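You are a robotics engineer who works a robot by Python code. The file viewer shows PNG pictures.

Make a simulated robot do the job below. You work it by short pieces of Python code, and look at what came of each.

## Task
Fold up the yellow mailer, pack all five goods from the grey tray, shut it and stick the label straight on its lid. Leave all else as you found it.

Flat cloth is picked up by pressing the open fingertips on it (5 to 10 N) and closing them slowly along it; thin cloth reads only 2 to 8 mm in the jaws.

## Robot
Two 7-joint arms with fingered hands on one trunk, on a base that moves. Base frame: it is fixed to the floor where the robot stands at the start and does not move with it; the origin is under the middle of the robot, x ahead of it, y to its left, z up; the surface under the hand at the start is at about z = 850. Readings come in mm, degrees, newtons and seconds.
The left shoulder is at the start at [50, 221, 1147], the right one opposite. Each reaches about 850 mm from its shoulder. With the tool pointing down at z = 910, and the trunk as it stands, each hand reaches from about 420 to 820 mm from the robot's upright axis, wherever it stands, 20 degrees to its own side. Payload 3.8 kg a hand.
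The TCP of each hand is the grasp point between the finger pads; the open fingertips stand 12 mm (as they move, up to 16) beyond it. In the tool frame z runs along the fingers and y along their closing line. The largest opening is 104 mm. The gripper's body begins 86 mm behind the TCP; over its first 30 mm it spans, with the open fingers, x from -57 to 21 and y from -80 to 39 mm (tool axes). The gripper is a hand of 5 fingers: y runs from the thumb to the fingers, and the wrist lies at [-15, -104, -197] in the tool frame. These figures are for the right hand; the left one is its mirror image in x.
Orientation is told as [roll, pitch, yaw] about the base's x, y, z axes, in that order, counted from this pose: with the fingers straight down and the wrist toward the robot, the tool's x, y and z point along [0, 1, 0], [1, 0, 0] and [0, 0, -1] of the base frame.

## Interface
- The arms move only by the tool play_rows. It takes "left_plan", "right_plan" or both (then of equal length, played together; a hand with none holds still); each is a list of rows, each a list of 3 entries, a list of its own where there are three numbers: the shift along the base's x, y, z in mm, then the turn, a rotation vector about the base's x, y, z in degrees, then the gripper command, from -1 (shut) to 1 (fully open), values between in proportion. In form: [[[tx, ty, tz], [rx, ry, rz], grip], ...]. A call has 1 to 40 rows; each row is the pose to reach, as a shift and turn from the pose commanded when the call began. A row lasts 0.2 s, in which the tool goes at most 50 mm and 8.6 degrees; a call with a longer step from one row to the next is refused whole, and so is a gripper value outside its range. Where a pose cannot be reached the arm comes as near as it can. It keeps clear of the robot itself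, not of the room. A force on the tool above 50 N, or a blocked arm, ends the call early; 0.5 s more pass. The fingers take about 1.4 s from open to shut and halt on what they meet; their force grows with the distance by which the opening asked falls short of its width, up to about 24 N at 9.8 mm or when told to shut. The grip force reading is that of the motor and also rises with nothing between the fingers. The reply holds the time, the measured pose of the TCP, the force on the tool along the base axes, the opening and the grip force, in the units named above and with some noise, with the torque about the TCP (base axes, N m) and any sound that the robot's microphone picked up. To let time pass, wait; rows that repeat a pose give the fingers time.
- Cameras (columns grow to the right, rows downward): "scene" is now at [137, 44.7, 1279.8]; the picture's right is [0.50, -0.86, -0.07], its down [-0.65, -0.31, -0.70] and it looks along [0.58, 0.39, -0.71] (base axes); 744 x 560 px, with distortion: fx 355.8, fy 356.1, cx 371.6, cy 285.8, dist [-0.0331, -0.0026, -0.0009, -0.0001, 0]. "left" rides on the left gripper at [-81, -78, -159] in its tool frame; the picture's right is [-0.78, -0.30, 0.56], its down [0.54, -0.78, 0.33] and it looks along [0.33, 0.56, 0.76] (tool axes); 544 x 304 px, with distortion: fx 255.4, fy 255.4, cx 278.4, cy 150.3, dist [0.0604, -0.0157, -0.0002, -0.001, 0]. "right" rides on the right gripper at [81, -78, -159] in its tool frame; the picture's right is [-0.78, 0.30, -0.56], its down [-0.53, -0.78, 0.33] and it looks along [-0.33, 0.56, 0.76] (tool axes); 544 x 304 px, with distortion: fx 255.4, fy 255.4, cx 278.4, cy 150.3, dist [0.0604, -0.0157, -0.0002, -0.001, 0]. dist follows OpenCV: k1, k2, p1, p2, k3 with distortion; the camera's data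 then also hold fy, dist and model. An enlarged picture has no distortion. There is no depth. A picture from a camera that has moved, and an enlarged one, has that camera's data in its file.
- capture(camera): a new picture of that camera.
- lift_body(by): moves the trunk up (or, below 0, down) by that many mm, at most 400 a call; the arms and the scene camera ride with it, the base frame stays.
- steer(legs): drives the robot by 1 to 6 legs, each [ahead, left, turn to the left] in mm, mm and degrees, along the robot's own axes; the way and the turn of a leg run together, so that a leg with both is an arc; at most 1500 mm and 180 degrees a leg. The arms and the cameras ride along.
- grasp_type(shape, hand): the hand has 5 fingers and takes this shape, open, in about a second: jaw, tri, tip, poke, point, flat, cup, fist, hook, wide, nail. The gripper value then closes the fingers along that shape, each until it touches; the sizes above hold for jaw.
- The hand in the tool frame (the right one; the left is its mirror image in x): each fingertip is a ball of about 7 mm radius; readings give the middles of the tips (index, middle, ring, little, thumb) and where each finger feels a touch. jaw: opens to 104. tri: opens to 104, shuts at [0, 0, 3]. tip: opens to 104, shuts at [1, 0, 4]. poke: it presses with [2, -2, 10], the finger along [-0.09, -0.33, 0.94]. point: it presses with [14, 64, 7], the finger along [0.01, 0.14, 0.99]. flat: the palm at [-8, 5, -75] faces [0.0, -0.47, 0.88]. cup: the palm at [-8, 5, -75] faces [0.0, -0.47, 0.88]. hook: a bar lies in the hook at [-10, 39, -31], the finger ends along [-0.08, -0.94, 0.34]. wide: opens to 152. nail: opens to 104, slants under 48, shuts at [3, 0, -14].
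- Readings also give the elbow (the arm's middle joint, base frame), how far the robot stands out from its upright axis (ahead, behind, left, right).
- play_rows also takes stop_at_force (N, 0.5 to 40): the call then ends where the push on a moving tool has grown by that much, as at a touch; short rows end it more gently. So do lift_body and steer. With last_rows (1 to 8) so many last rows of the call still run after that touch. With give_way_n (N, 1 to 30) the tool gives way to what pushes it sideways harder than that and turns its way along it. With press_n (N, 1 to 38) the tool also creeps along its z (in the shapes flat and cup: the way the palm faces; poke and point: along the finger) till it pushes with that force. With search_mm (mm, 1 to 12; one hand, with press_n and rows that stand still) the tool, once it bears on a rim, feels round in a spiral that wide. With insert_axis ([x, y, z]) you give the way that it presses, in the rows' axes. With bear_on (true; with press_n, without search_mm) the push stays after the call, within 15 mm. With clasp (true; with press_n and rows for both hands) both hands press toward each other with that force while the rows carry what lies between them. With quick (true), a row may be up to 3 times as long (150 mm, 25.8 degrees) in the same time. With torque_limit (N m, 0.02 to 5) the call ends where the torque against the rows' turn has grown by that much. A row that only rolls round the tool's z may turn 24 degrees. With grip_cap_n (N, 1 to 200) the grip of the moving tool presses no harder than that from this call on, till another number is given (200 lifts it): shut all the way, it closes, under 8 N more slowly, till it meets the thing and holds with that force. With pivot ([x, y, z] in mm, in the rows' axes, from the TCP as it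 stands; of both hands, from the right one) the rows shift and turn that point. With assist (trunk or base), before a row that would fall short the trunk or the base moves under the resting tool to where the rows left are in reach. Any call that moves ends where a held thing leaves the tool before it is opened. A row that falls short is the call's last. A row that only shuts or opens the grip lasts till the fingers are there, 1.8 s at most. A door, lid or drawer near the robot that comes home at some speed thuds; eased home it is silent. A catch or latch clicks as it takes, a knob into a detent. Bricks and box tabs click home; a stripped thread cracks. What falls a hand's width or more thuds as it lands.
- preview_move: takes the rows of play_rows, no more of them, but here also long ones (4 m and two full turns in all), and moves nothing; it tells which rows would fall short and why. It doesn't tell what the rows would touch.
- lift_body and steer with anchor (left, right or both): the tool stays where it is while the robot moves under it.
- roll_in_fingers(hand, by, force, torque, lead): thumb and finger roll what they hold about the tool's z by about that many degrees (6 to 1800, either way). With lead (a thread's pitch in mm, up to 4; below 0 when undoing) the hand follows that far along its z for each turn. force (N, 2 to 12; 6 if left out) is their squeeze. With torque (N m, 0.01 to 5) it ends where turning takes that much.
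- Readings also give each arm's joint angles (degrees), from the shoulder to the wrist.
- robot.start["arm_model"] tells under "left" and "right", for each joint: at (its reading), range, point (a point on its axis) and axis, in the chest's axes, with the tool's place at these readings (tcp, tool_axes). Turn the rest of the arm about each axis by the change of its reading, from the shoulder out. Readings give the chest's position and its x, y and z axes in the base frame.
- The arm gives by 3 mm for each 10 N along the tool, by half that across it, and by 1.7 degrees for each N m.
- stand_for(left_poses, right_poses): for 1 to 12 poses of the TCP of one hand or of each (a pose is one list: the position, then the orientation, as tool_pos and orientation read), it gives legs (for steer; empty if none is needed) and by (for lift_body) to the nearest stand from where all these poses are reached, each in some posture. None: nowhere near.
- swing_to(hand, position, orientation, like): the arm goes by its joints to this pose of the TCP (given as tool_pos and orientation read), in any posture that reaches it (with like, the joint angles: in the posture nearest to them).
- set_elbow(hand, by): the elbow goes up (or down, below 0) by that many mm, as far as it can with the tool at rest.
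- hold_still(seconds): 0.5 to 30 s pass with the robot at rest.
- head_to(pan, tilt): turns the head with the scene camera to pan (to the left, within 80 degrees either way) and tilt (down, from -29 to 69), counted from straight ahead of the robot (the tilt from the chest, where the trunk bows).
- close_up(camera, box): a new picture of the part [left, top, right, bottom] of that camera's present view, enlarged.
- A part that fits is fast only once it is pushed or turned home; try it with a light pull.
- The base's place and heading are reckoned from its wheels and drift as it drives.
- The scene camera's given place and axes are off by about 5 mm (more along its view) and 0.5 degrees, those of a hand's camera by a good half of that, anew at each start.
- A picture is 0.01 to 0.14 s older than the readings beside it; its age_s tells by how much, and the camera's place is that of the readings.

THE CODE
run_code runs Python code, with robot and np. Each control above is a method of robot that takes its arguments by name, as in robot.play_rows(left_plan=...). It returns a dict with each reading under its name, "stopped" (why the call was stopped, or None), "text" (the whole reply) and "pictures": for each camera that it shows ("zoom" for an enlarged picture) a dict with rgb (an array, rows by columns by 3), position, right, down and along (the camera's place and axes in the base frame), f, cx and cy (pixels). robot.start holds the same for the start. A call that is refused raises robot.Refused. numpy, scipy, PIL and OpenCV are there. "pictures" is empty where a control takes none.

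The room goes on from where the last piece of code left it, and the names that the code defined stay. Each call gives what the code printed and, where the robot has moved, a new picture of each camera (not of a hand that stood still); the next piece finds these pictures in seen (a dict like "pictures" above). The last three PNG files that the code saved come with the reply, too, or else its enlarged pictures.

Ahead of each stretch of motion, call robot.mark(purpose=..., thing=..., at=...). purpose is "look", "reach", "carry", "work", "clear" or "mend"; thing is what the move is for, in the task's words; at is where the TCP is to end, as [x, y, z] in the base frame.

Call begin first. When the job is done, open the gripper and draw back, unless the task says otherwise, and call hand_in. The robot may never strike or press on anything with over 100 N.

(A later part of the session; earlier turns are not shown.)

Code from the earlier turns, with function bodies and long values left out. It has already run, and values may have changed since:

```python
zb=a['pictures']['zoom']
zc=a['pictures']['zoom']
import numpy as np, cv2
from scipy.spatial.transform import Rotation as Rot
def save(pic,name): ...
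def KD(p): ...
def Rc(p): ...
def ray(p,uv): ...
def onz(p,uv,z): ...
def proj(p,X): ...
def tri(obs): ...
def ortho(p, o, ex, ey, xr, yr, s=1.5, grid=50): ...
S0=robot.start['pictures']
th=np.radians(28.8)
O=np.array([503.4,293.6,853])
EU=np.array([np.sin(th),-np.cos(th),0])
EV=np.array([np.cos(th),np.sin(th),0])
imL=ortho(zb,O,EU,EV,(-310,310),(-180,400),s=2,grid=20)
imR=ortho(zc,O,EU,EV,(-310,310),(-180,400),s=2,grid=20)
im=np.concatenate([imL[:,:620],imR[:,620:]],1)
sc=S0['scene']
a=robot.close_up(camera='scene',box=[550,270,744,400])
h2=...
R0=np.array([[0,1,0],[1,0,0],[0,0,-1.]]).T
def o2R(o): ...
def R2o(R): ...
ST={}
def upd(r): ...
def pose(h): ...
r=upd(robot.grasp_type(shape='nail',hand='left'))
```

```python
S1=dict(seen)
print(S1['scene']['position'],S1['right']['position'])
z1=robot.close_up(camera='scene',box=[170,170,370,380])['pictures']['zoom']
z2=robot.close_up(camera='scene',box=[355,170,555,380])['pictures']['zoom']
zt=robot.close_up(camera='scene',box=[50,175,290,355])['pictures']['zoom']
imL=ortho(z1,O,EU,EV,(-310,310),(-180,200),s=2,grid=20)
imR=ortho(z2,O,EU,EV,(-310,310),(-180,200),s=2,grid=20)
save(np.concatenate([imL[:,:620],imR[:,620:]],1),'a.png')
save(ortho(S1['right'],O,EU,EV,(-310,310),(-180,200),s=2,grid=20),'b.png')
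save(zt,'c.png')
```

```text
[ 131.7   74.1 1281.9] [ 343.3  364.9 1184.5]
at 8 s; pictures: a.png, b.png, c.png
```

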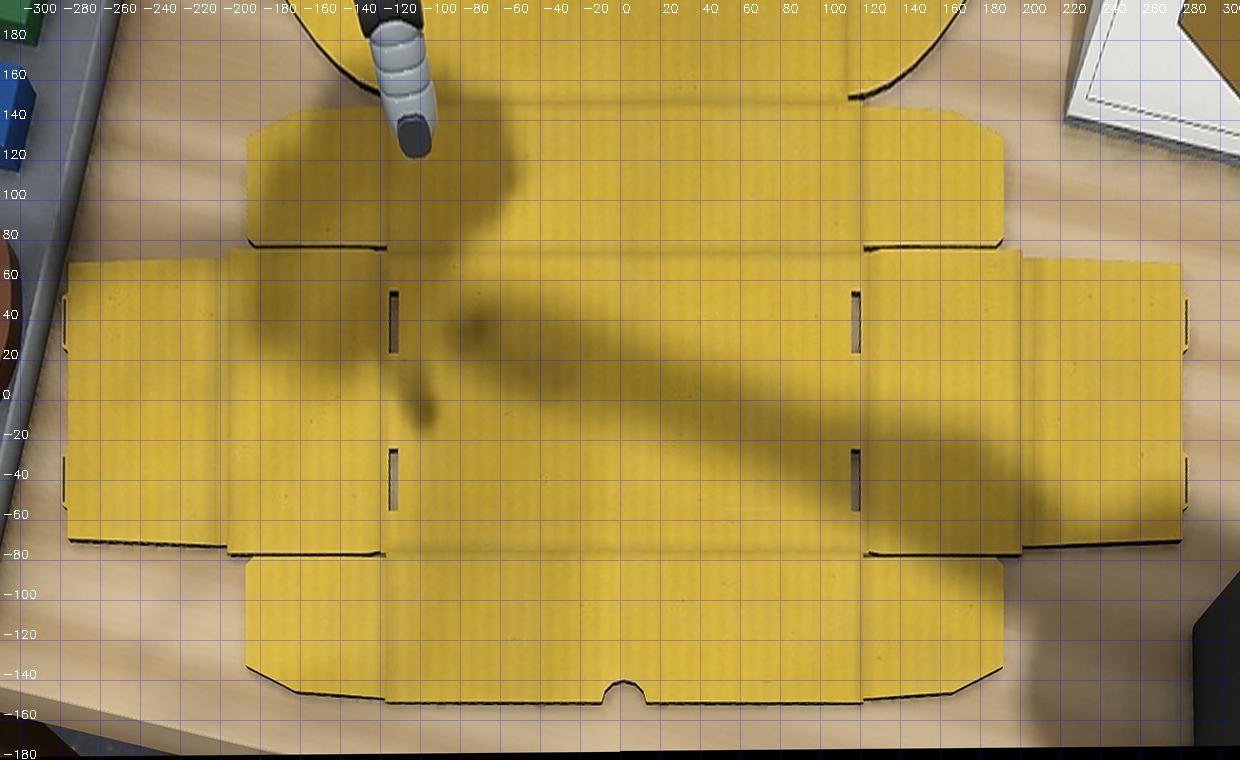

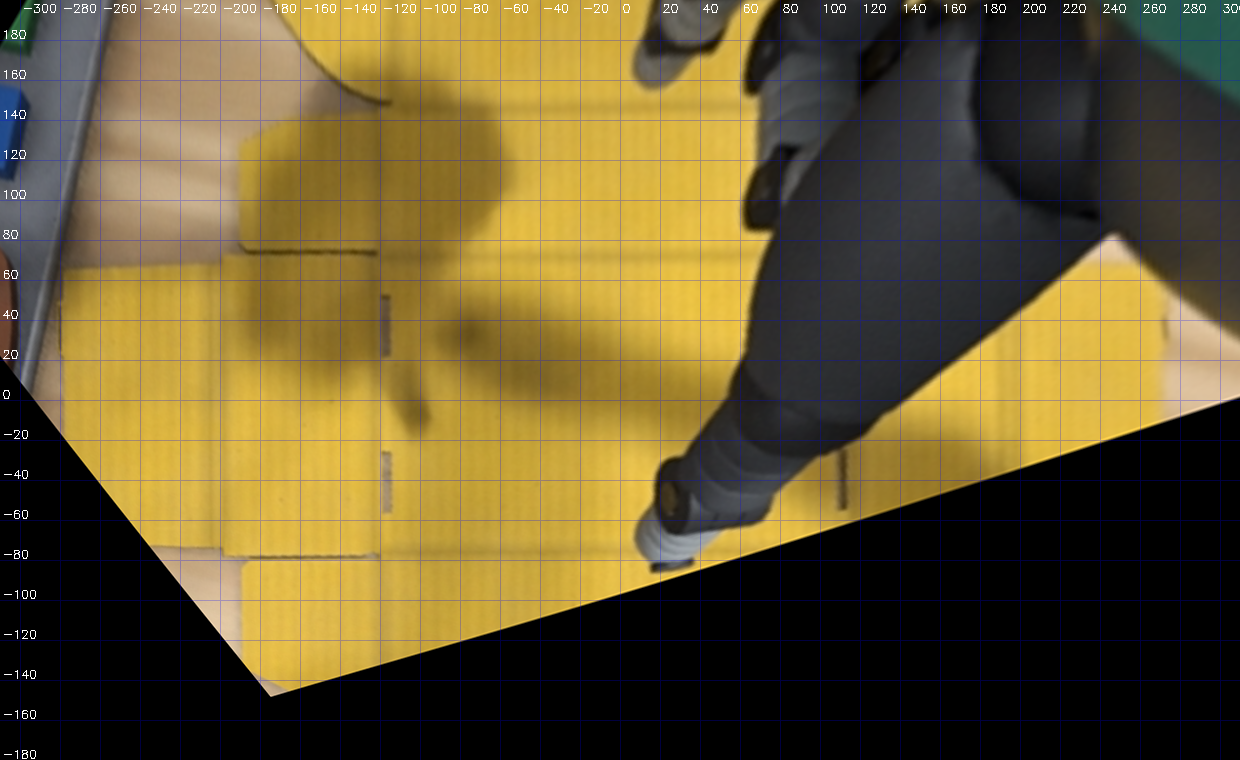

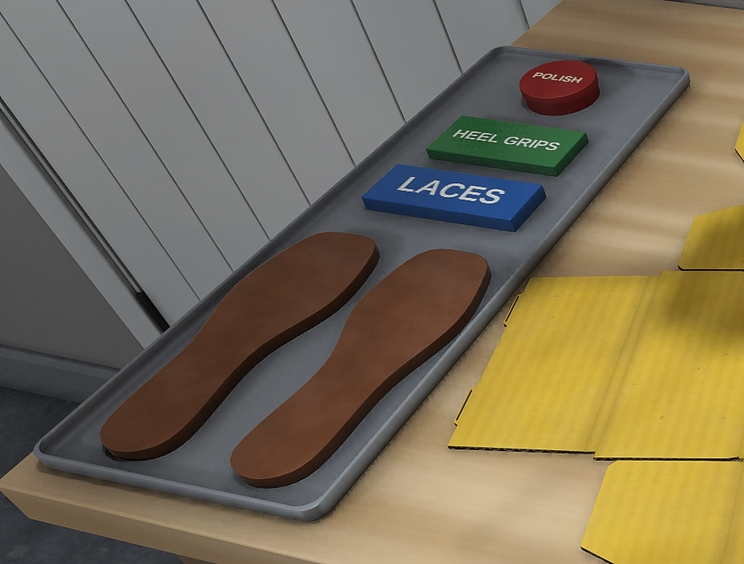

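```python
h3 = r'''
from scipy.optimize import least_squares
AM=robot.start['arm_model']
class BX: pass
def setbox(x,y,deg,z=None):
    global O,EU,EV,TH,MB
    TH=deg; t=np.radians(deg); O=np.array([x,y,O[2] if z is None else z],float)
    EU=np.array([np.sin(t),-np.cos(t),0]); EV=np.array([np.cos(t),np.sin(t),0]); MB=np.array([EU,EV,[0,0,1.]]).T
def B(u,v=None,h=None):
    a=np.array(u,float) if v is None else np.array([u,v,h],float)
    return O+a@MB.T
def toB(P): return (np.array(P,float)-O)@MB
def RB(yaw=0,pitch=0,roll=0):
    return Rot.from_euler('z',TH+yaw,degrees=True).as_matrix()@Rot.from_euler('y',-pitch,degrees=True).as_matrix()@Rot.from_euler('x',roll,degrees=True).as_matrix()@R0
def chest():
    return np.array(ST['chest position'],float),np.array(ST['chest axes'],float).T
def fk(h,q,ch=None):
    m=AM[h]; R=np.eye(3); t=np.zeros(3); pts=[]
    for i in range(7):
        p=np.array(m['point'][i]); a=np.array(m['axis'][i]); a=a/np.linalg.norm(a)
        pts.append(R@p+t)
        Ri=Rot.from_rotvec(a*np.radians(q[i]-m['at'][i])).as_matrix()
        t=R@(p-Ri@p)+t; R=R@Ri
    P=R@np.array(m['tcp'])+t; RT=R@np.array(m['tool_axes']).T
    c,C=chest() if ch is None else ch
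    return c+C@P,C@RT,np.array(pts)@C.T+c
def ik(h,P,R,q0=None,ch=None,w=0.02):
    q0=np.array(ST[h+'_joint angles'] if q0 is None else q0,float); rg=np.array(AM[h]['range'])
    def f(q):
        p,r,_=fk(h,q,ch); return np.r_[p-P,Rot.from_matrix(r@R.T).as_rotvec()*200,(q-q0)*w]
    s=least_squares(f,np.clip(q0,rg[:,0]+2.1,rg[:,1]-2.1),bounds=(rg[:,0]+2,rg[:,1]-2))
    return s.x,np.linalg.norm(s.fun[:3]),np.degrees(np.linalg.norm(s.fun[3:6])/200)
CMD={}; GR={'left':1.0,'right':1.0}
def sync(h): CMD[h]=pose(h)
def mkpath(P0,R0_,g0,wps,v=35,w=6.5,ease=True,n=None,blend=1):
    # wps: (P,R,g[,speed]) ; returns rows of absolute poses
    Ps=[np.array(P0,float)];Rs=[R0_];gs=[g0];T=[0]
    for wp in wps:
        P=Ps[-1] if wp[0] is None else np.array(wp[0],float); R=Rs[-1] if wp[1] is None else wp[1]; g=gs[-1] if wp[2] is None else wp[2]
        vv=wp[3] if len(wp)>3 else v
        d=max(np.linalg.norm(P-Ps[-1])/vv,np.degrees(Rot.from_matrix(R@Rs[-1].T).magnitude())/w,abs(g-gs[-1])/0.35,1e-3)
        Ps.append(P);Rs.append(R);gs.append(g);T.append(T[-1]+d)
    T=np.array(T); tot=T[-1]
    e=min(1.5,tot/2) if ease else 0
    N=int(np.ceil(tot+e)) if n is None else n
    N=max(N,1)
    tt=np.linspace(0,tot+e,N+1)[1:]
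    def s(t):
        if e==0: return t
        if t<e: return t*t/(2*e)
        if t>tot: return tot-(tot+e-t)**2/(2*e)
        return t-e/2
    from scipy.spatial.transform import Slerp
    sl=Slerp(T,Rot.from_matrix(np.array(Rs))); out=[]; Pa=np.array(Ps)
    for t in tt:
        x=min(max(s(t),0),tot)
        out.append((np.array([np.interp(x,T,Pa[:,k]) for k in range(3)]),sl(x).as_matrix(),float(np.interp(x,T,gs))))
    return out
def torows(h,path):
    P0,Ra=CMD[h]
    return [[(P-P0).round(2).tolist(),np.degrees(Rot.from_matrix(R@Ra.T).as_rotvec()).round(3).tolist(),round(float(np.clip(g,-1,1)),4)] for P,R,g in path]
def plans(left=None,right=None,hold=0,**k):
    W={h:x for h,x in(('left',left),('right',right)) if x is not None}
    pa={h:mkpath(*CMD[h],GR[h],x,**k) for h,x in W.items()}
    N=max(len(p) for p in pa.values())
    kk=dict(k); kk['n']=N
    pa={h:mkpath(*CMD[h],GR[h],x,**kk) for h,x in W.items()}
    return {h:p+[p[-1]]*hold for h,p in pa.items()}
def prev(pa):
    r=robot.preview_move(**{h+'_plan':torows(h,p) for h,p in pa.items()}); print('preview',len(list(pa.values())[0]),'rows:',r['text']); return r
def rep(hs=('left','right')):
    for h in hs:
        P,R=pose(h)
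        e=Rot.from_matrix(Rot.from_euler('z',-TH,degrees=True).as_matrix()@R@R0.T).as_euler('xyz',degrees=True)
        print(h,'uvh',toB(P),'ypr',np.array([e[2],-e[1],e[0]]),'F',np.array(ST[h+'_wrist_force'])@MB,'w',ST[h+'_width'],'gf',ST[h+'_grasp_force'],'q',np.round(ST[h+'_joint angles']).astype(int).tolist())
def tips(h):
    P,R=pose(h); return toB(P+np.array(ST[h+'_fingertips'])@R.T)
STD=('time_s','tool_pos','orientation','wrist_force:','wrist_torque','width','grasp_force','shape','fingertips:','joint angles','elbow:','trunk travel','robot x','stands out','chest ','head pan')
def extra(r):
    for l in r['text'].split('\n'):
        if not any(s in l.split(':')[0]+':' for s in STD): print('  >',l)
LOG=[]
def play(pa,quiet=False,**kw):
    N=len(list(pa.values())[0]); i=0
    while i<N:
        j=min(N,i+40)
        r=upd(robot.play_rows(**{h+'_plan':torows(h,p[i:j]) for h,p in pa.items()},**kw)); LOG.append(r)
        for h,p in pa.items():
            GR[h]=p[j-1][2]
            if r['stopped'] or any(k in kw for k in('press_n','give_way_n')): sync(h)
            else: CMD[h]=(p[j-1][0],p[j-1][1])
        extra(r)
        if r['stopped']: print('STOPPED',r['stopped']); break
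        i=j
    if not quiet: rep(list(pa))
    return r
def go(left=None,right=None,hold=0,v=35,w=6.5,ease=True,quiet=False,**kw):
    return play(plans(left,right,hold=hold,v=v,w=w,ease=ease),quiet=quiet,**kw)
def mark(p,t,P): robot.mark(purpose=p,thing=t,at=[float(x) for x in np.round(P)])
def zoom(cam,box,name=None):
    z=robot.close_up(camera=cam,box=[int(b) for b in box])['pictures']['zoom']
    if name: save(z,name)
    return z
def cap(cam): return robot.capture(camera=cam)['pictures'][cam]
def zoomat(cam,P,half,name=None):
    p=cap(cam); c=proj(p,P); H,W=p['rgb'].shape[:2]; hy=half*H/W
    x=min(max(c[0],half),W-half); y=min(max(c[1],hy),H-hy)
    return zoom(cam,[x-half,y-hy,x+half,y+hy],name)
'''
open('h3.py','w').write(h3); exec(h3)
setbox(503.4,293.6,28.8,850)
sync('left');sync('right'); rep()
for h in('left','right'):
    p,R,pts=fk(h,ST[h+'_joint angles']); print(p-pose(h)[0]); print(toB(pts))
tests=[('left',(-60,0,5),(-70,0,0)),('right',(60,-135,5),(0,10,0)),('right',(60,-30,60),(0,10,0)),('right',(180,110,5),(90,10,0)),('right',(180,110,5),(60,10,0)),('right',(150,130,5),(0,0,0)),('right',(260,0,5),(90,10,0)),('right',(60,0,40),(90,0,0)),('right',(160,240,5),(60,10,0))]
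for h,p,o in tests:
    q,e1,e2=ik(h,B(p),RB(*o)); print(h,p,o,q,round(e1,1),round(e2,1),'elbow',toB(fk(h,q)[2][3]))
```

```text
left uvh [-398.7 -266.   127.2] ypr [ 0.4 -0.  -0.2] F [ 0.4 -0.   0.6] w 98.1 gf 0.1 q [-13, 37, 56, 141, 64, -102, 3]
right uvh [-58.  -28.  175.3] ypr [ 0.5 -0.   0.1] F [-0.4  0.3  0.8] w 97.6 gf 0.0 q [95, 10, -74, 87, -130, 94, -111]
[-0.2  0.5  1.1]
[[-138.7 -532.6  297.3]
 [-207.8 -533.1  297.4]
 [-260.2 -558.4  231.8]
 [-402.2 -597.    87. ]
 [-423.9 -517.2  158.2]
 [-413.6 -370.4  325.7]
 [-413.8 -337.3  281.7]]
[0.3 1.8 0.6]
[[ 165.4 -530.2  297.3]
 [ 234.4 -529.6  297.3]
 [ 249.5 -443.4  292.7]
 [ 256.9 -237.   289.6]
 [ 165.2 -183.6  315. ]
 [ -43.6 -131.1  373.2]
 [ -43.8  -98.1  329.2]]
left (-60, 0, 5) (-70, 0, 0) [ 47.4   3.2 -11.9  77.1  42.  -93.  -50.6] 0.0 0.0 elbow [-219.9 -326.    89.9]
right (60, -135, 5) (0, 10, 0) [  76.    40.9  -91.9  128.5 -160.4   87.5  -89.2] 0.0 0.0 elbow [ 401.6 -306.3  205.9]
right (60, -30, 60) (0, 10, 0) [  81.8   36.5  -82.8  111.1 -148.7   79.9 -102.7] 0.0 0.0 elbow [ 382.4 -285.1  230.1]
right (180, 110, 5) (90, 10, 0) [  90.    11.1 -145.     7.7 -162.   -78.3 -106.7] 20.6 8.5 elbow [ 271.8 -245.7  232.7]
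right (180, 110, 5) (60, 10, 0) [ 104.    22.  -145.    42.3 -162.   -46.2  -92.4] 2.7 3.8 elbow [ 325.9 -250.7  301.8]
right (150, 130, 5) (0, 0, 0) [  81.5   24.4  -76.8   59.7 -129.8   58.  -138.3] 0.0 0.0 elbow [ 326.6 -260.6  224.2]
right (260, 0, 5) (90, 10, 0) [  86.2   19.1 -145.     4.  -162.   -97.8 -110.8] 18.6 7.8 elbow [ 312.1 -258.5  215.5]
right (60, 0, 40) (90, 0, 0) [ 128.5   24.4 -145.   102.1 -102.4    2.2 -170. ] 33.8 26.4 elbow [ 337.6 -281.1  414.7]
right (160, 240, 5) (60, 10, 0) [  91.7    7.2 -145.    11.5 -162.   -43.9  -86.2] 53.2 14.4 elbow [ 252. -242.  241.]
at 8 s; pictures: none, as the robot has not moved
```

```python
qn=[50,15,0,110,-30,-95,30]
tests=[((60,-135,5),(0,10,0)),((60,-30,60),(0,10,0)),((60,-215,5),(0,10,0)),((180,110,5),(90,10,0)),((180,30,5),(90,10,0)),((180,110,5),(60,10,0)),((150,130,5),(0,0,0)),((260,0,5),(90,10,0)),((260,-80,5),(90,10,0)),((60,0,40),(90,0,0)),((160,160,5),(60,10,0))]
for p,o in tests:
    q,e1,e2=ik('right',B(p),RB(*o),qn); print(p,o,q,round(e1,1),round(e2,1),'elbow',toB(fk('right',q)[2][3]))
q0=np.array(ST['right_joint angles'])
for qs in (qn,[70,30,-50,120,30,-100,60]):
  q1,_,_=ik('right',B(60,-140,130),RB(0,10,0),qs); print(q1)
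  for t in np.linspace(0,1,9):
    p,R,pts=fk('right',q0+(q1-q0)*t); print(round(t,2),toB(p),'cam',toB(p+R@[81,-78,-159]),'elb',toB(pts[3]))
```

```text
(60, -135, 5) (0, 10, 0) [ 13.5   9.8 -35.9 128.5 -16.9 -89.   34.3] 0.0 0.0 elbow [ 266.7 -478.2   10.1]
(60, -30, 60) (0, 10, 0) [ 31.2  -0.9 -26.3 111.1 -11.4 -89.9  24.3] 0.0 0.0 elbow [ 215.5 -390.8   39.3]
(60, -215, 5) (0, 10, 0) [  5.4  17.2 -44.8 140.9 -23.9 -93.3  41.2] 0.0 0.0 elbow [ 300.9 -521.4   11.5]
(180, 110, 5) (90, 10, 0) [  82.9    4.6   30.2   11.    18.2  -86.6 -101.7] 21.0 6.7 elbow [ 270.2 -242.8  245.7]
(180, 30, 5) (90, 10, 0) [  62.6    1.2   17.7   47.2   34.1 -106.8  -91.6] 0.0 0.0 elbow [ 247.5 -275.4  150.9]
(180, 110, 5) (60, 10, 0) [ 65.5   0.3  18.8  42.3  28.9 -82.9 -72.1] 0.0 0.0 elbow [ 243.4 -268.3  163.7]
(150, 130, 5) (0, 0, 0) [ 56.6  -5.   -4.4  59.7  -4.5 -71.7   7.1] 0.0 0.0 elbow [ 204.9 -292.5  126.6]
(260, 0, 5) (90, 10, 0) [  57.4   10.6   15.7   53.7   43.4 -113.   -92.7] 0.0 0.0 elbow [ 293.9 -293.9  132.7]
(260, -80, 5) (90, 10, 0) [  37.2   20.1    7.1   82.4   66.7 -113.   -77.9] 0.0 0.0 elbow [ 337.1 -370.2   73.1]
(60, 0, 40) (90, 0, 0) [  56.4   -8.2   -0.2   66.1   33.  -106.9  -71.4] 0.0 0.0 elbow [ 190.7 -294.3  127.3]
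(160, 160, 5) (60, 10, 0) [ 82.3   1.8  31.   11.   16.9 -65.7 -79. ] 11.6 3.4 elbow [ 256.4 -242.   242.6]
[  30.     0.3  -33.5  134.   -14.7 -112.    25.7]
0.0 [-59.4 -26.9 175.9] cam [-139.8 -105.5  334.9] elb [ 256.9 -237.   289.6]
0.12 [-201.9 -116.6  194.8] cam [-153.  -146.2  381. ] elb [ 251.3 -240.2  250.7]
0.25 [-269.1 -201.6  301.3] cam [-119.7 -150.   415.1] elb [ 245.9 -248.8  212.5]
0.38 [-243.2 -220.4  431.2] cam [ -73.1 -129.9  402.6] elb [ 240.8 -262.5  175.7]
0.5 [-154.5 -165.9  504.5] cam [ -45.2 -121.2  349.6] elb [ 235.9 -281.1  140.9]
0.62 [-54.8 -83.9 479.1] cam [ -42.3 -144.   294.3] elb [ 231.3 -304.4  108.9]
0.75 [ 16.2 -35.1 372. ] cam [ -47.7 -186.6  267.8] elb [ 226.9 -332.    80.3]
0.88 [ 48.9 -54.8 237.7] cam [ -42.5 -223.9  268.8] elb [ 222.7 -363.3   55.6]
1.0 [  60. -140.  130.] cam [ -21.  -244.4  273. ] elb [ 218.6 -397.9   35.4]
[  62.6   32.4  -57.3  133.9   24.5 -108.3   68.6]
0.0 [-59.4 -26.9 175.9] cam [-139.8 -105.5  334.9] elb [ 256.9 -237.   289.6]
0.12 [-174.5  -99.9  194.9] cam [-132.2 -120.5  383.9] elb [ 271.2 -239.6  270.2]
0.25 [-232.  -165.2  286.1] cam [ -89.9 -105.1  404.9] elb [ 285.5 -244.2  251.2]
0.38 [-220.2 -172.8  392.7] cam [-47.4 -85.3 371.8] elb [ 299.7 -250.7  233. ]
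0.5 [-163.8 -122.3  448.4] cam [-30.4 -99.1 308.5] elb [ 313.8 -259.   215.6]
0.62 [-97.8 -57.  422.3] cam [ -35.5 -151.1  263.6] elb [ 327.8 -269.   199.4]
0.75 [-41.9 -27.2 331.2] cam [ -43.4 -208.3  259.7] elb [ 341.5 -280.6  184.5]
0.88 [  6.  -57.7 219.2] cam [ -39.8 -238.7  274.7] elb [ 355.  -293.6  171.1]
1.0 [  60. -140.  130.] cam [ -21.  -244.4  273. ] elb [ 368.3 -307.7  159.3]
at 8 s; pictures: none, as the robot has not moved
```

```python
P=B(60,-135,120); R=RB(0,10,0)
q1,_,_=ik('right',P,R,[70,30,-50,120,30,-100,60]); print(q1)
mark('reach','yellow mailer',P)
try:
    r=upd(robot.swing_to(hand='right',position=P.tolist(),orientation=R2o(R).tolist(),like=q1.tolist())); extra(r); sync('right'); rep(); print(ST['time_s'])
except robot.Refused as e: print('refused',e)
```

```text
[  61.6   33.   -58.1  133.1   23.3 -106.4   68.5]
left uvh [-398.8 -265.8  127.1] ypr [ 0.4 -0.  -0.2] F [ 0.2 -0.8 -0.4] w 98.1 gf 0.0 q [-13, 37, 56, 141, 64, -102, 3]
right uvh [  60.3 -134.5  120.5] ypr [ 0. 10. -0.] F [0.9 0.1 1.3] w 97.6 gf 0.1 q [62, 33, -59, 133, 24, -106, 69]
13.9
at 14 s; pictures: scene, right
```

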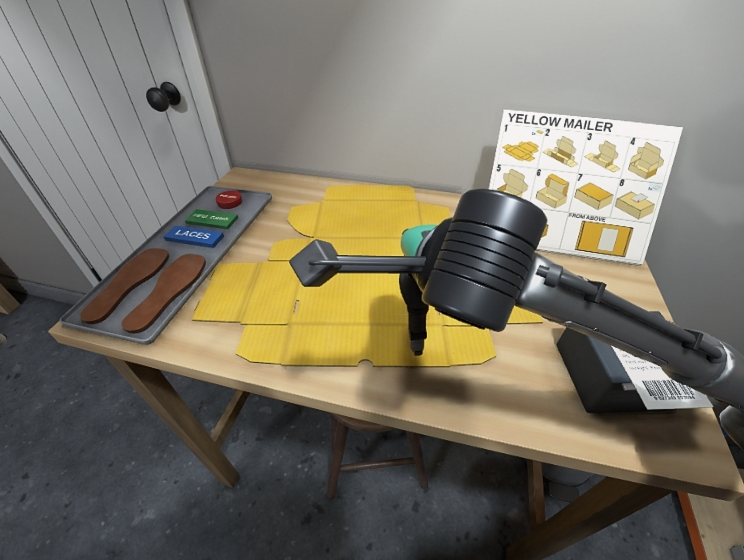

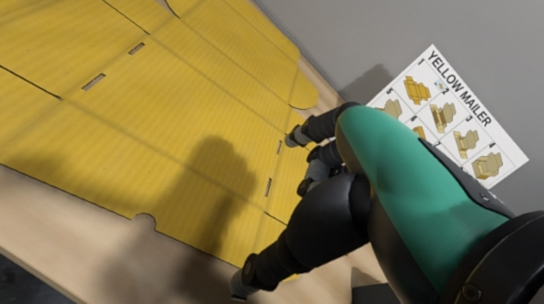

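```python
zoom('scene',[485,105,690,268],'a.png')
def g(wd): return wd/52.-1
mark('reach','yellow mailer',B(-60,0,20))
pa=plans(left=[(B(-230,-110,120),RB(-35,0,0),g(60)),(B(-60,0,60),RB(-65,0,0),g(36)),(B(-60,0,22),None,None,20)],
         right=[(B(60,-140,25),RB(0,10,0),g(36))])
r=prev(pa)
if 'short' not in r['text'] or 'no row' in r['text'].lower():
    play(pa); print(ST['left_fingertips'],ST['right_fingertips'],toB(ST['left_elbow']),toB(ST['right_elbow']))
```

```text
preview 17 rows: every row is in reach
left fingertips at the last pose, as now bent (base frame): [[521.0, 311.0, 871.0], [477.0, 355.0, 920.0], [483.0, 370.0, 928.0], [488.0, 380.0, 935.0], [425.0, 381.0, 871.0]]
right fingertips at the last pose, as now bent (base frame): [[459.0, 201.0, 883.0], [403.0, 161.0, 920.0], [407.0, 144.0, 927.0], [409.0, 133.0, 934.0], [358.0, 145.0, 862.0]]
  > left joints allow a turn about the tool's z of: [60.0, -120.0]
  > right joints allow a turn about the tool's z of: [30.0, -250.0]
left uvh [-60.9  -1.7  21.9] ypr [-64.9  -0.1   0.2] F [-0.2 -1.   0.1] w 36.3 gf 0.1 q [58, 24, -40, 81, 66, -77, -32]
right uvh [  59.3 -142.3   24.5] ypr [ 0. 10. -0.] F [-0.6  0.1  0. ] w 34.8 gf 0.1 q [53, 38, -68, 131, 11, -95, 74]
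[[-2.0, 24.8, -14.6], [9.0, -4.5, -46.8], [24.4, -7.5, -54.9], [37.6, -7.8, -62.1], [-2.9, -26.6, -14.5]] [[2.5, 24.3, -14.7], [-9.0, -3.5, -47.1], [-24.4, -7.8, -55.2], [-36.2, -8.0, -62.0], [1.1, -26.4, -14.5]] [-312.8 -312.2  138.4] [ 389.3 -343.8  129.5]
at 21 s; pictures: scene, right, left, a.png
```

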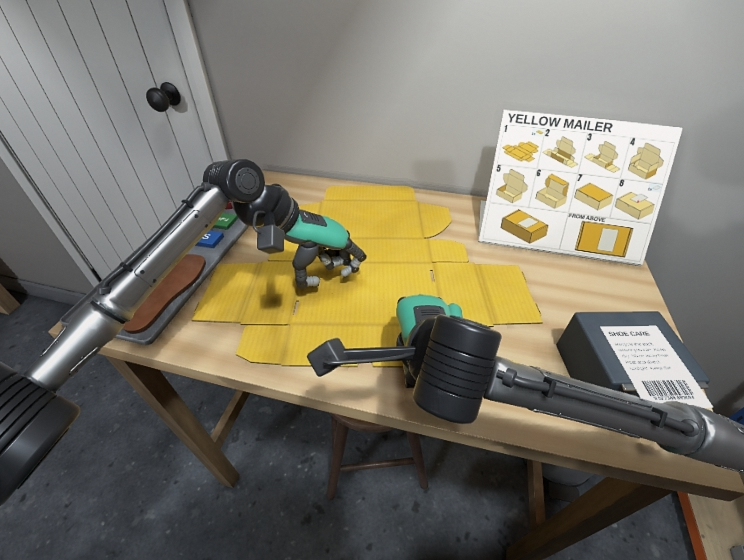

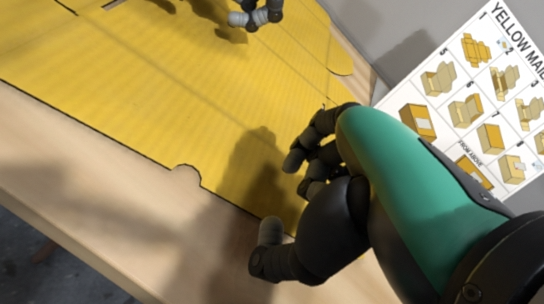

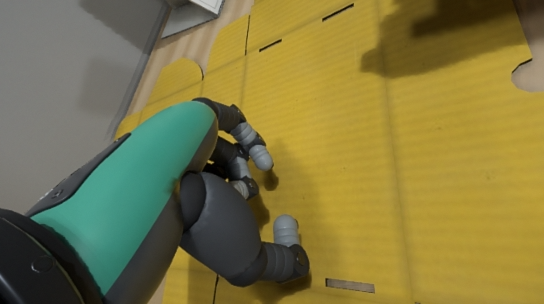

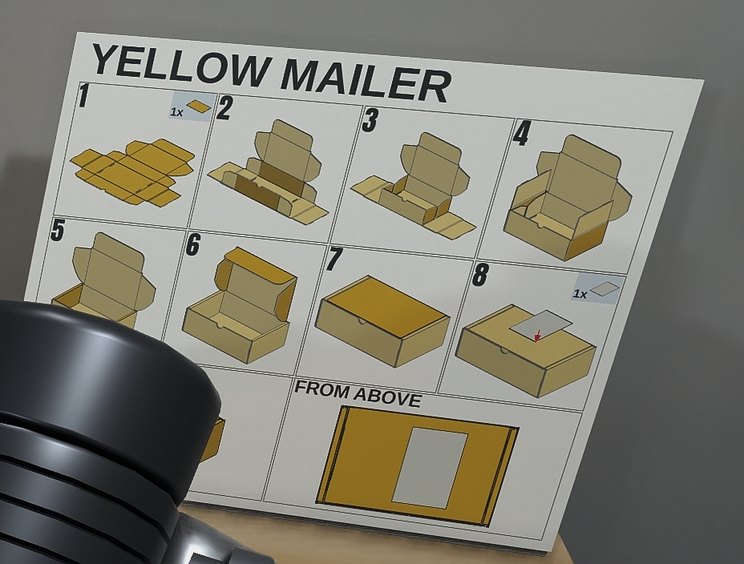

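```python
zoom('scene',[270,222,394,315],'a.png')
zoom('left',[220,125,380,305],'b.png')
zs=zoom('scene',[560,210,660,270],'c.png')
```

```text
Traceback (most recent call last):
  File "code12", line 3, in <module>
    zoom('left',[220,125,380,305],'b.png')
    ~~~~^^^^^^^^^^^^^^^^^^^^^^^^^^^^^^^^^^
Refused: 305 is not a number from 0 to 304
at 21 s; pictures: a.png
```

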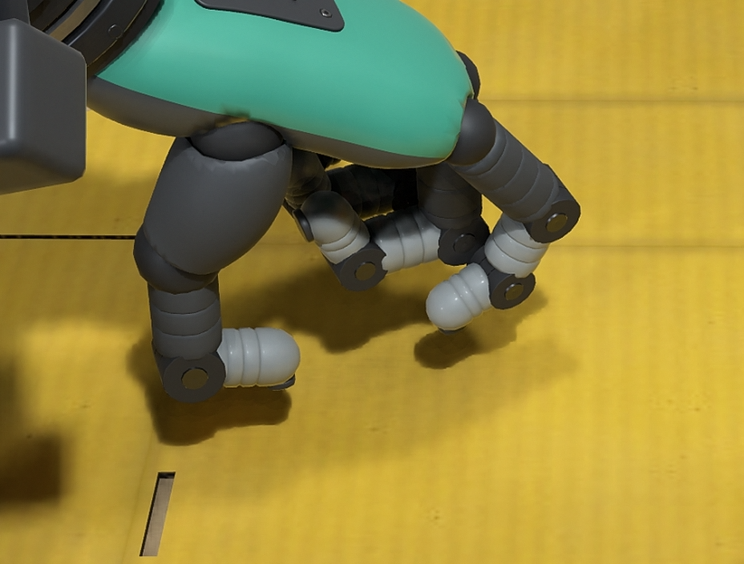

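```python
za=zoom('scene',[270,222,394,315])
zb_=zoom('left',[220,125,400,304],'b.png')
zs=zoom('scene',[560,210,660,270],'c.png')
P,R=pose('left')
# rays onto tool plane x=const
def ontool(h,p,uv,x):
    P,R=pose(h); d=ray(p,uv)[0]@R; o=(np.array(p['position'])-P)@R; t=(x-o[0])/d[0]; return o+t*d
for k,(uv,x) in {'thumb IP face':((195,378),-12),'thumb tip':((272,356),-3),'nail tip':((293,383),-6),'index tip':((449,307),-2),'DIP':((514,291),-10),'PIP':((557,221),-11)}.items(): print(k,ontool('left',za,uv,x))
zr=zoom('right',[180,0,320,60],'a.png')
for k in (0,4): print(proj(za,P+R@np.array(ST['left_fingertips'][k])), proj(zb_,P+R@np.array(ST['left_fingertips'][k])),proj(zr,P+R@np.array(ST['left_fingertips'][k])))
```

```text
thumb IP face [-12.  -46.9 -25.3]
thumb tip [ -3.  -23.9 -16.4]
nail tip [ -6.  -19.9  -7.3]
index tip [ -2.   27.6 -14.1]
DIP [-10.   44.1 -20.5]
PIP [-11.   56.9 -41.9]
[439.4 308.6] [194.2  65. ] [217.5  88.3]
[263.1 363.8] [233.4 176. ] [ 10.5 -23.3]
at 21 s; pictures: b.png, c.png, a.png
```

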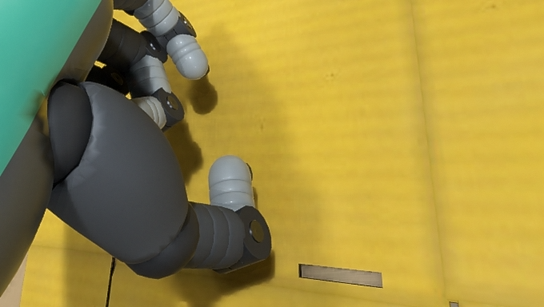

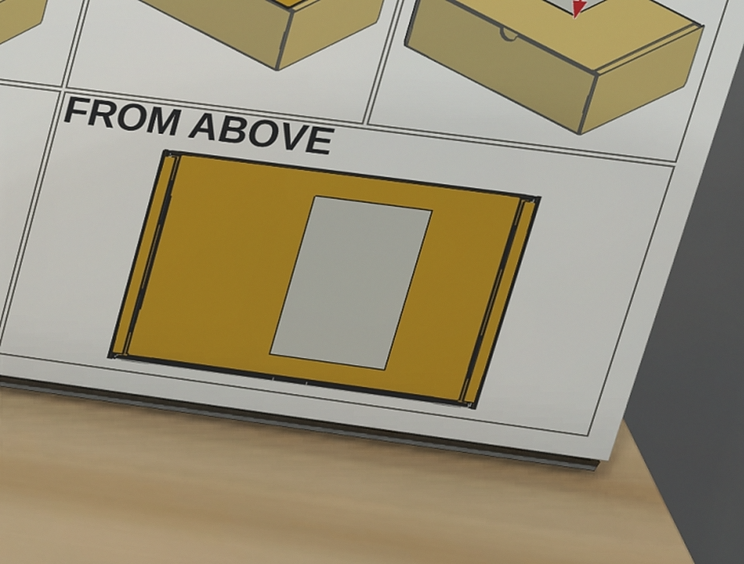

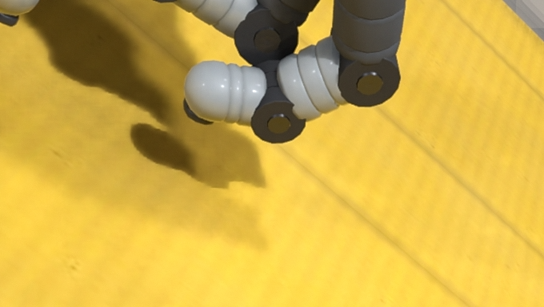

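```python
Hm=cv2.getPerspectiveTransform(np.float32([(164,151),(540,198),(474,407),(109,357)]),np.float32([(-121,76),(121,76),(121,-76),(-121,-76)]))
print('label on sheet',cv2.perspectiveTransform(np.float32([[(316,196),(432,210),(386,369),(270,354)]]),Hm))
mark('work','yellow mailer',B(-60,0,-3))
go(left=[(B(-60,0,6),None,None)],v=12)
r=go(left=[(B(-60,0,6),None,None)],hold=5,press_n=10,bear_on=True); print(tips('left'))
mark('reach','yellow mailer',B(60,-140,-1))
go(right=[(B(60,-140,8),None,None,12),(B(60,-140,-8),None,None,2.5)],stop_at_force=3,ease=False); print(tips('right'))
print(LOG[-1]['text'])
zoom('right',[200,150,360,290],'a.png')
```

```text
label on sheet [[[-17.3  58. ]
  [ 57.3  58.5]
  [ 58.6 -57.4]
  [-17.6 -57.9]]]
  > left joints allow a turn about the tool's z of: [60.0, -150.0]
left uvh [-60.7   1.9   6.8] ypr [-64.9  -0.1   0.2] F [ 0.4 -0.1  0.3] w 36.3 gf 0.0 q [56, 24, -40, 80, 66, -75, -33]
  > left_mean force: [-0.03, 0.25, 4.1]
  > left_still pressing with: 10
  > left_touch: [[-4.3, 20.6, -8.9], -, -, -, [1.5, -27.0, -7.7]]
  > right_mean force: [-0.27, -0.02, -0.17]
  > left joints allow a turn about the tool's z of: [60.0, -160.0]
left uvh [-58.7   0.4  -4.8] ypr [-64.8   0.1   0.3] F [-0.9 -1.   9.7] w 36.6 gf 0.0 q [56, 24, -40, 79, 66, -74, -34]
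[[-34.7  10.    9.9]
 [-66.5   6.4  42. ]
 [-75.8  19.   50.2]
 [-81.7  30.8  57.5]
 [-81.3 -12.4  10. ]]
  > left_still pressing with: 10
  > left_touch: [[-5.1, 20.7, -6.5], -, -, -, [-1.0, -25.5, -6.8]]
  > right joints allow a turn about the tool's z of: [30.0, -250.0]
  > stopped in row 7 (right hand): the force on the tool changed by as much as was asked; the commanded pose now lies on the row's line, as far along as the tool got
STOPPED stopped in row 7 (right hand): the force on the tool changed by as much as was asked; the commanded pose now lies on the row's line, as far along as the tool got
right uvh [  59.5 -140.1   -2.6] ypr [-0.  10.1  0. ] F [ 1.2  0.  -0.6] w 36.5 gf 0.1 q [52, 38, -71, 128, 8, -92, 75]
[[  57.3 -117.4   15.5]
 [  68.5 -151.8   43.2]
 [  83.9 -157.4   50.4]
 [  95.7 -158.8   57. ]
 [  57.7 -168.5    8. ]]
time_s: 25.5
left_tool_pos: [475.2, 346.6, 846.0]
left_orientation: [0.2, -0.6, -36.2]
left_wrist_force: [-1.5, 0.4, 10.6]
left_still pressing with: 10
left_wrist_torque: [-0.2, -0.15, 0.0]
left_width: 35.8
left_grasp_force: 0.0
left_shape: nail
left_fingertips: [[-2.2, 25.3, -14.4], [9.0, -4.5, -46.8], [24.4, -7.5, -54.9], [37.6, -7.8, -62.1], [-1.2, -26.2, -15.1]]
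left_touch: [[-5.1, 20.7, -6.5], -, -, -, [-1.0, -25.5, -6.8]]
left_joint angles: [55.5, 23.9, -40.3, 79.0, 65.8, -73.5, -34.4]
left_elbow: [74.7, 414.0, 978.2]
right_tool_pos: [409.3, 174.0, 847.4]
right_orientation: [0.0, -10.1, 28.8]
right_wrist_force: [0.6, -1.0, -0.6]
right_wrist_torque: [0.02, -0.02, -0.03]
right_width: 36.5
right_grasp_force: 0.1
right_shape: nail
right_fingertips: [[2.2, 25.5, -13.8], [-9.0, -3.5, -47.1], [-24.4, -7.8, -55.2], [-36.2, -8.0, -62.0], [1.8, -26.1, -15.4]]
right_joint angles: [52.1, 37.8, -71.1, 128.2, 8.5, -91.5, 75.4]
right_elbow: [385.5, -215.7, 977.0]
right joints allow a turn about the tool's z of: [30.0, -250.0]
trunk travel left (down, up): [-225.0, 232.0]
robot x, y, heading: [-2.4, -0.1, 29.4]
stands out: [650.0, 371.0, 401.0, 436.0]
chest position: [9.0, 4.6, 1152.8]
chest axes: [[0.8638, 0.484, -0.1401], [-0.4888, 0.8724, 0.0], [0.1222, 0.0685, 0.9901]]
head pan, tilt: [0.0, 36.1]
stopped in row 7 (right hand): the force on the tool changed by as much as was asked; the commanded pose now lies on the row's line, as far along as the tool got
at 26 s; pictures: scene, right, left, a.png
```

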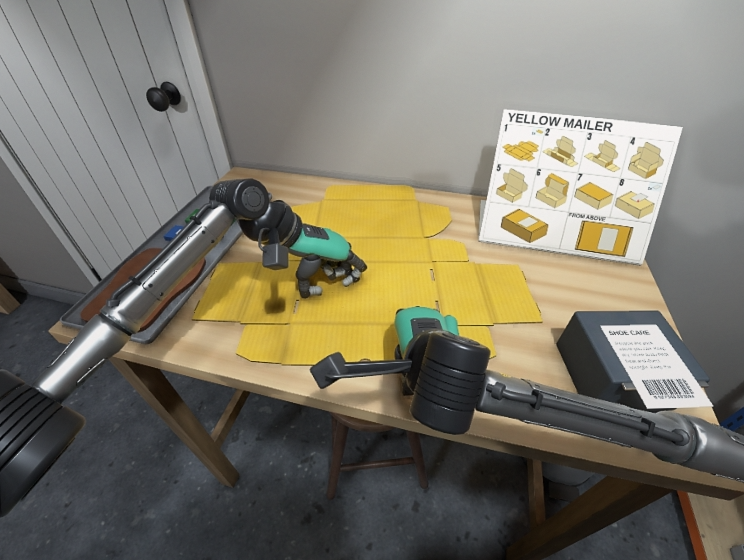

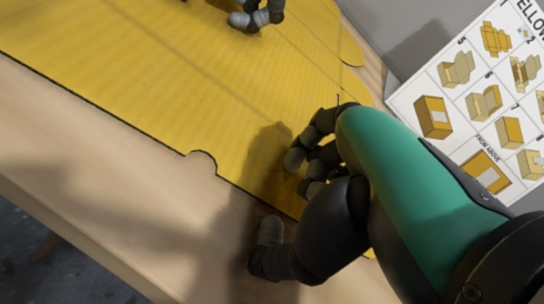

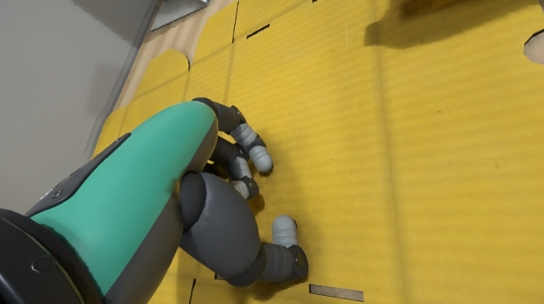

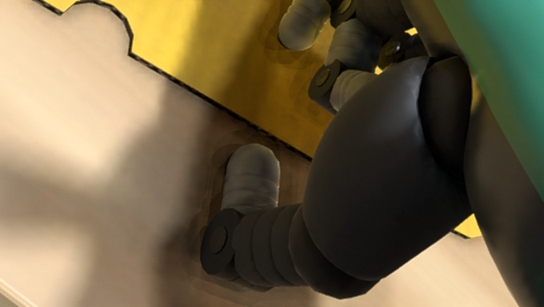

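```python
mark('work','yellow mailer',B(60,-121,-4))
go(right=[(B(60,-136,-4.2),None,None,4),(B(60,-121,-4.2),None,None,4)],stop_at_force=7,ease=False); print(tips('right'))
zoom('right',[200,150,360,290],'a.png')
```

```text
> left_still pressing with: 10
  > left_touch: [[-4.9, 23.9, -6.6], -, -, -, -]
  > right_touch: [-, -, -, -, [-2.9, -25.0, -6.6]]
  > right joints allow a turn about the tool's z of: [80.0, -250.0]
right uvh [  60.1 -124.4   -2.6] ypr [ 0.1  9.8 -0.1] F [ 0.3 -4.6  2.5] w 36.8 gf 0.1 q [53, 37, -70, 126, 10, -90, 74]
[[  57.8 -101.7   15.3]
 [  69.  -135.9   43.2]
 [  84.4 -141.5   50.5]
 [  96.2 -142.8   57.2]
 [  59.1 -153.1    7. ]]
at 27 s; pictures: scene, right, a.png
```

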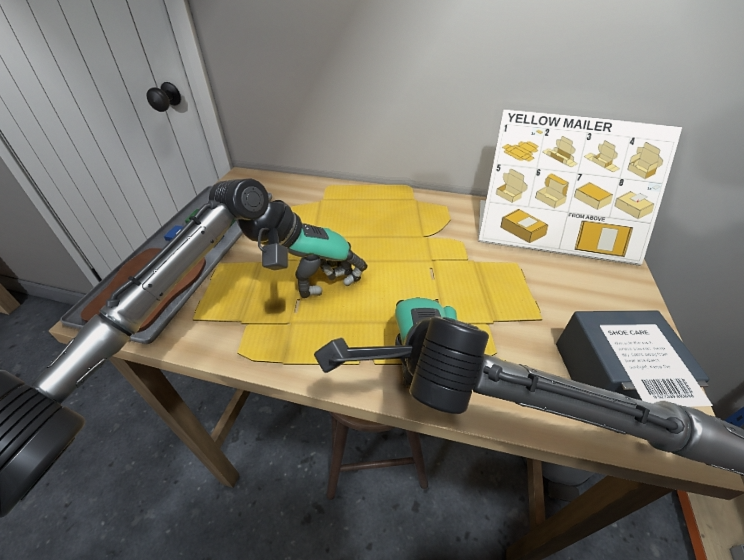

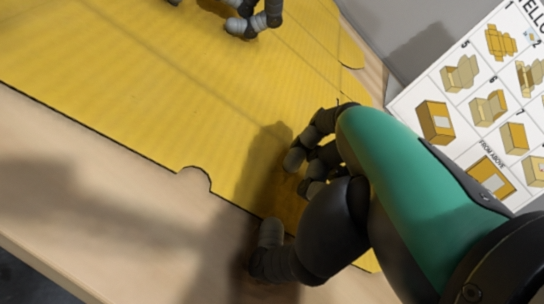

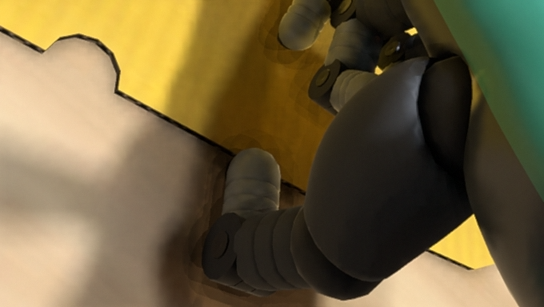

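```python
mark('work','yellow mailer',B(60,-119,12))
go(right=[(B(60,-120.5,3),None,None,3),(B(60,-119,12),None,None,4)],ease=False); print(tips('right'))
zoom('right',[160,130,360,290],'a.png')
```

```text
> left_still pressing with: 10
  > left_touch: [[-5.0, 22.7, -6.2], -, -, -, -]
  > right joints allow a turn about the tool's z of: [30.0, -250.0]
right uvh [  59.8 -120.6   12. ] ypr [ 0.1 10.1 -0.1] F [-0.3  0.4 -0.7] w 35.7 gf 0.1 q [54, 37, -68, 126, 12, -91, 73]
[[  57.5  -97.9   30.1]
 [  68.7 -132.3   57.8]
 [  84.1 -137.9   65. ]
 [  95.9 -139.3   71.7]
 [  56.9 -147.8   22.4]]
at 29 s; pictures: scene, right, a.png
```

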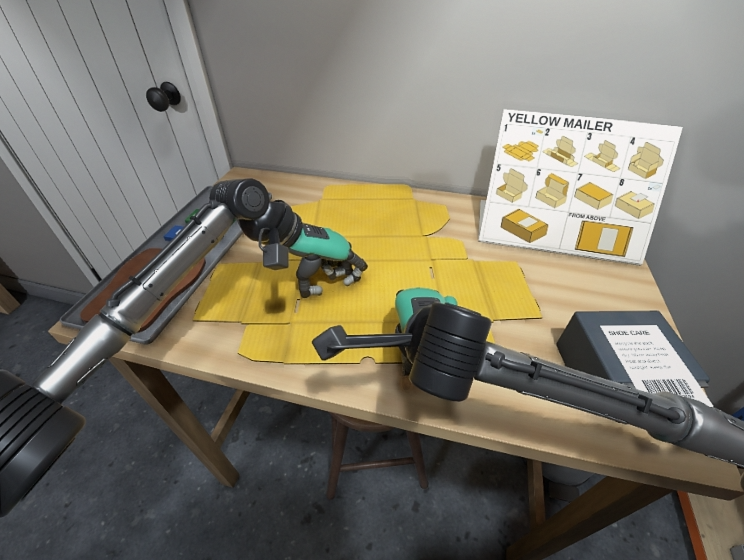

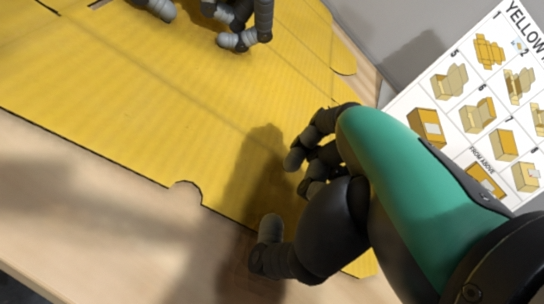

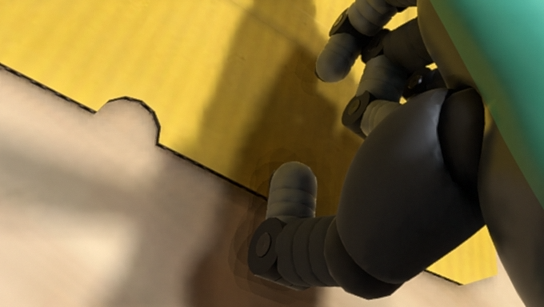

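```python
def bright(z,name,gam=0.6):
    save((255*(z['rgb']/255.)**gam),name)
z=zoom('right',[205,15,295,66]); bright(z,'a.png')
z=zoom('scene',[290,255,380,305]); bright(z,'b.png',0.8)
z=zoom('right',[225,200,315,252]); bright(z,'c.png',0.5)
```

```text
at 29 s; pictures: a.png, b.png, c.png
```

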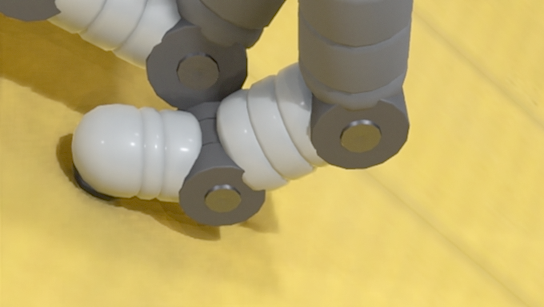

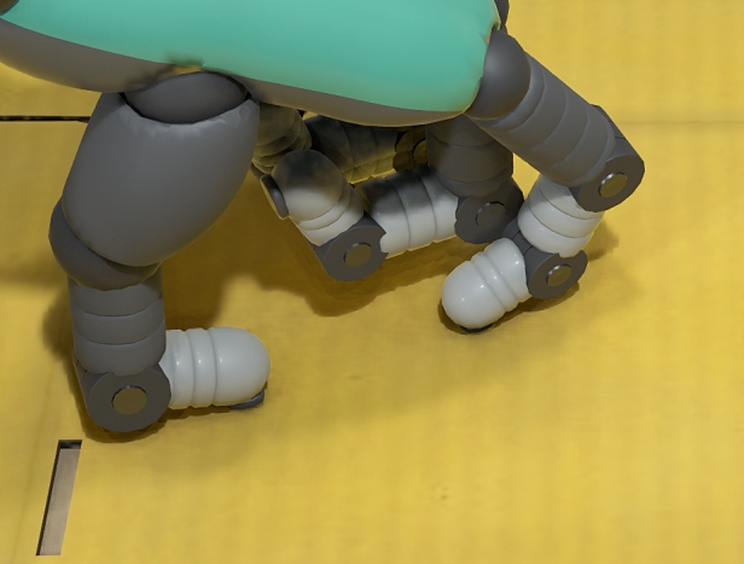

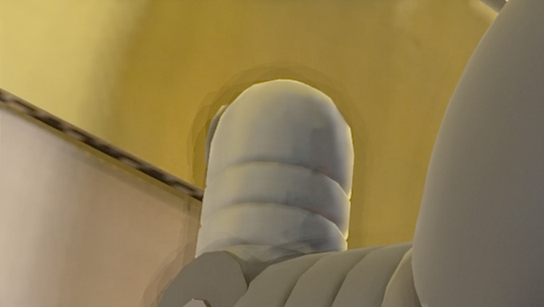

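```python
sc=S1['scene']
e=onz(sc,[(48,331),(744,495)],850); print(e); d=e[1]-e[0]; print('table ang',np.degrees(np.arctan2(d[0],-d[1])))
TT=np.degrees(np.arctan2(d[0],-d[1])); tu=d/np.linalg.norm(d); tv=np.array([-tu[1],tu[0],0]); T0=e[0]+tu*np.dot(O-e[0],tu)
print(T0,tu,tv)
save(ortho(sc,T0,tu,tv,(-480,560),(-60,620),s=1.3,grid=20),'a.png')
now=cap('scene')
save(ortho(now,O+[0,0,3],EU,EV,(-310,310),(-180,380),s=1.8,grid=20),'b.png')
```

```text
[[ 178.6  688.   850. ]
 [ 429.  -241.2  850. ]]
table ang 15.085800840960903
[299.7 238.7 850. ] [ 0.3 -1.   0. ] [1.  0.3 0. ]
at 29 s; pictures: a.png, b.png
```

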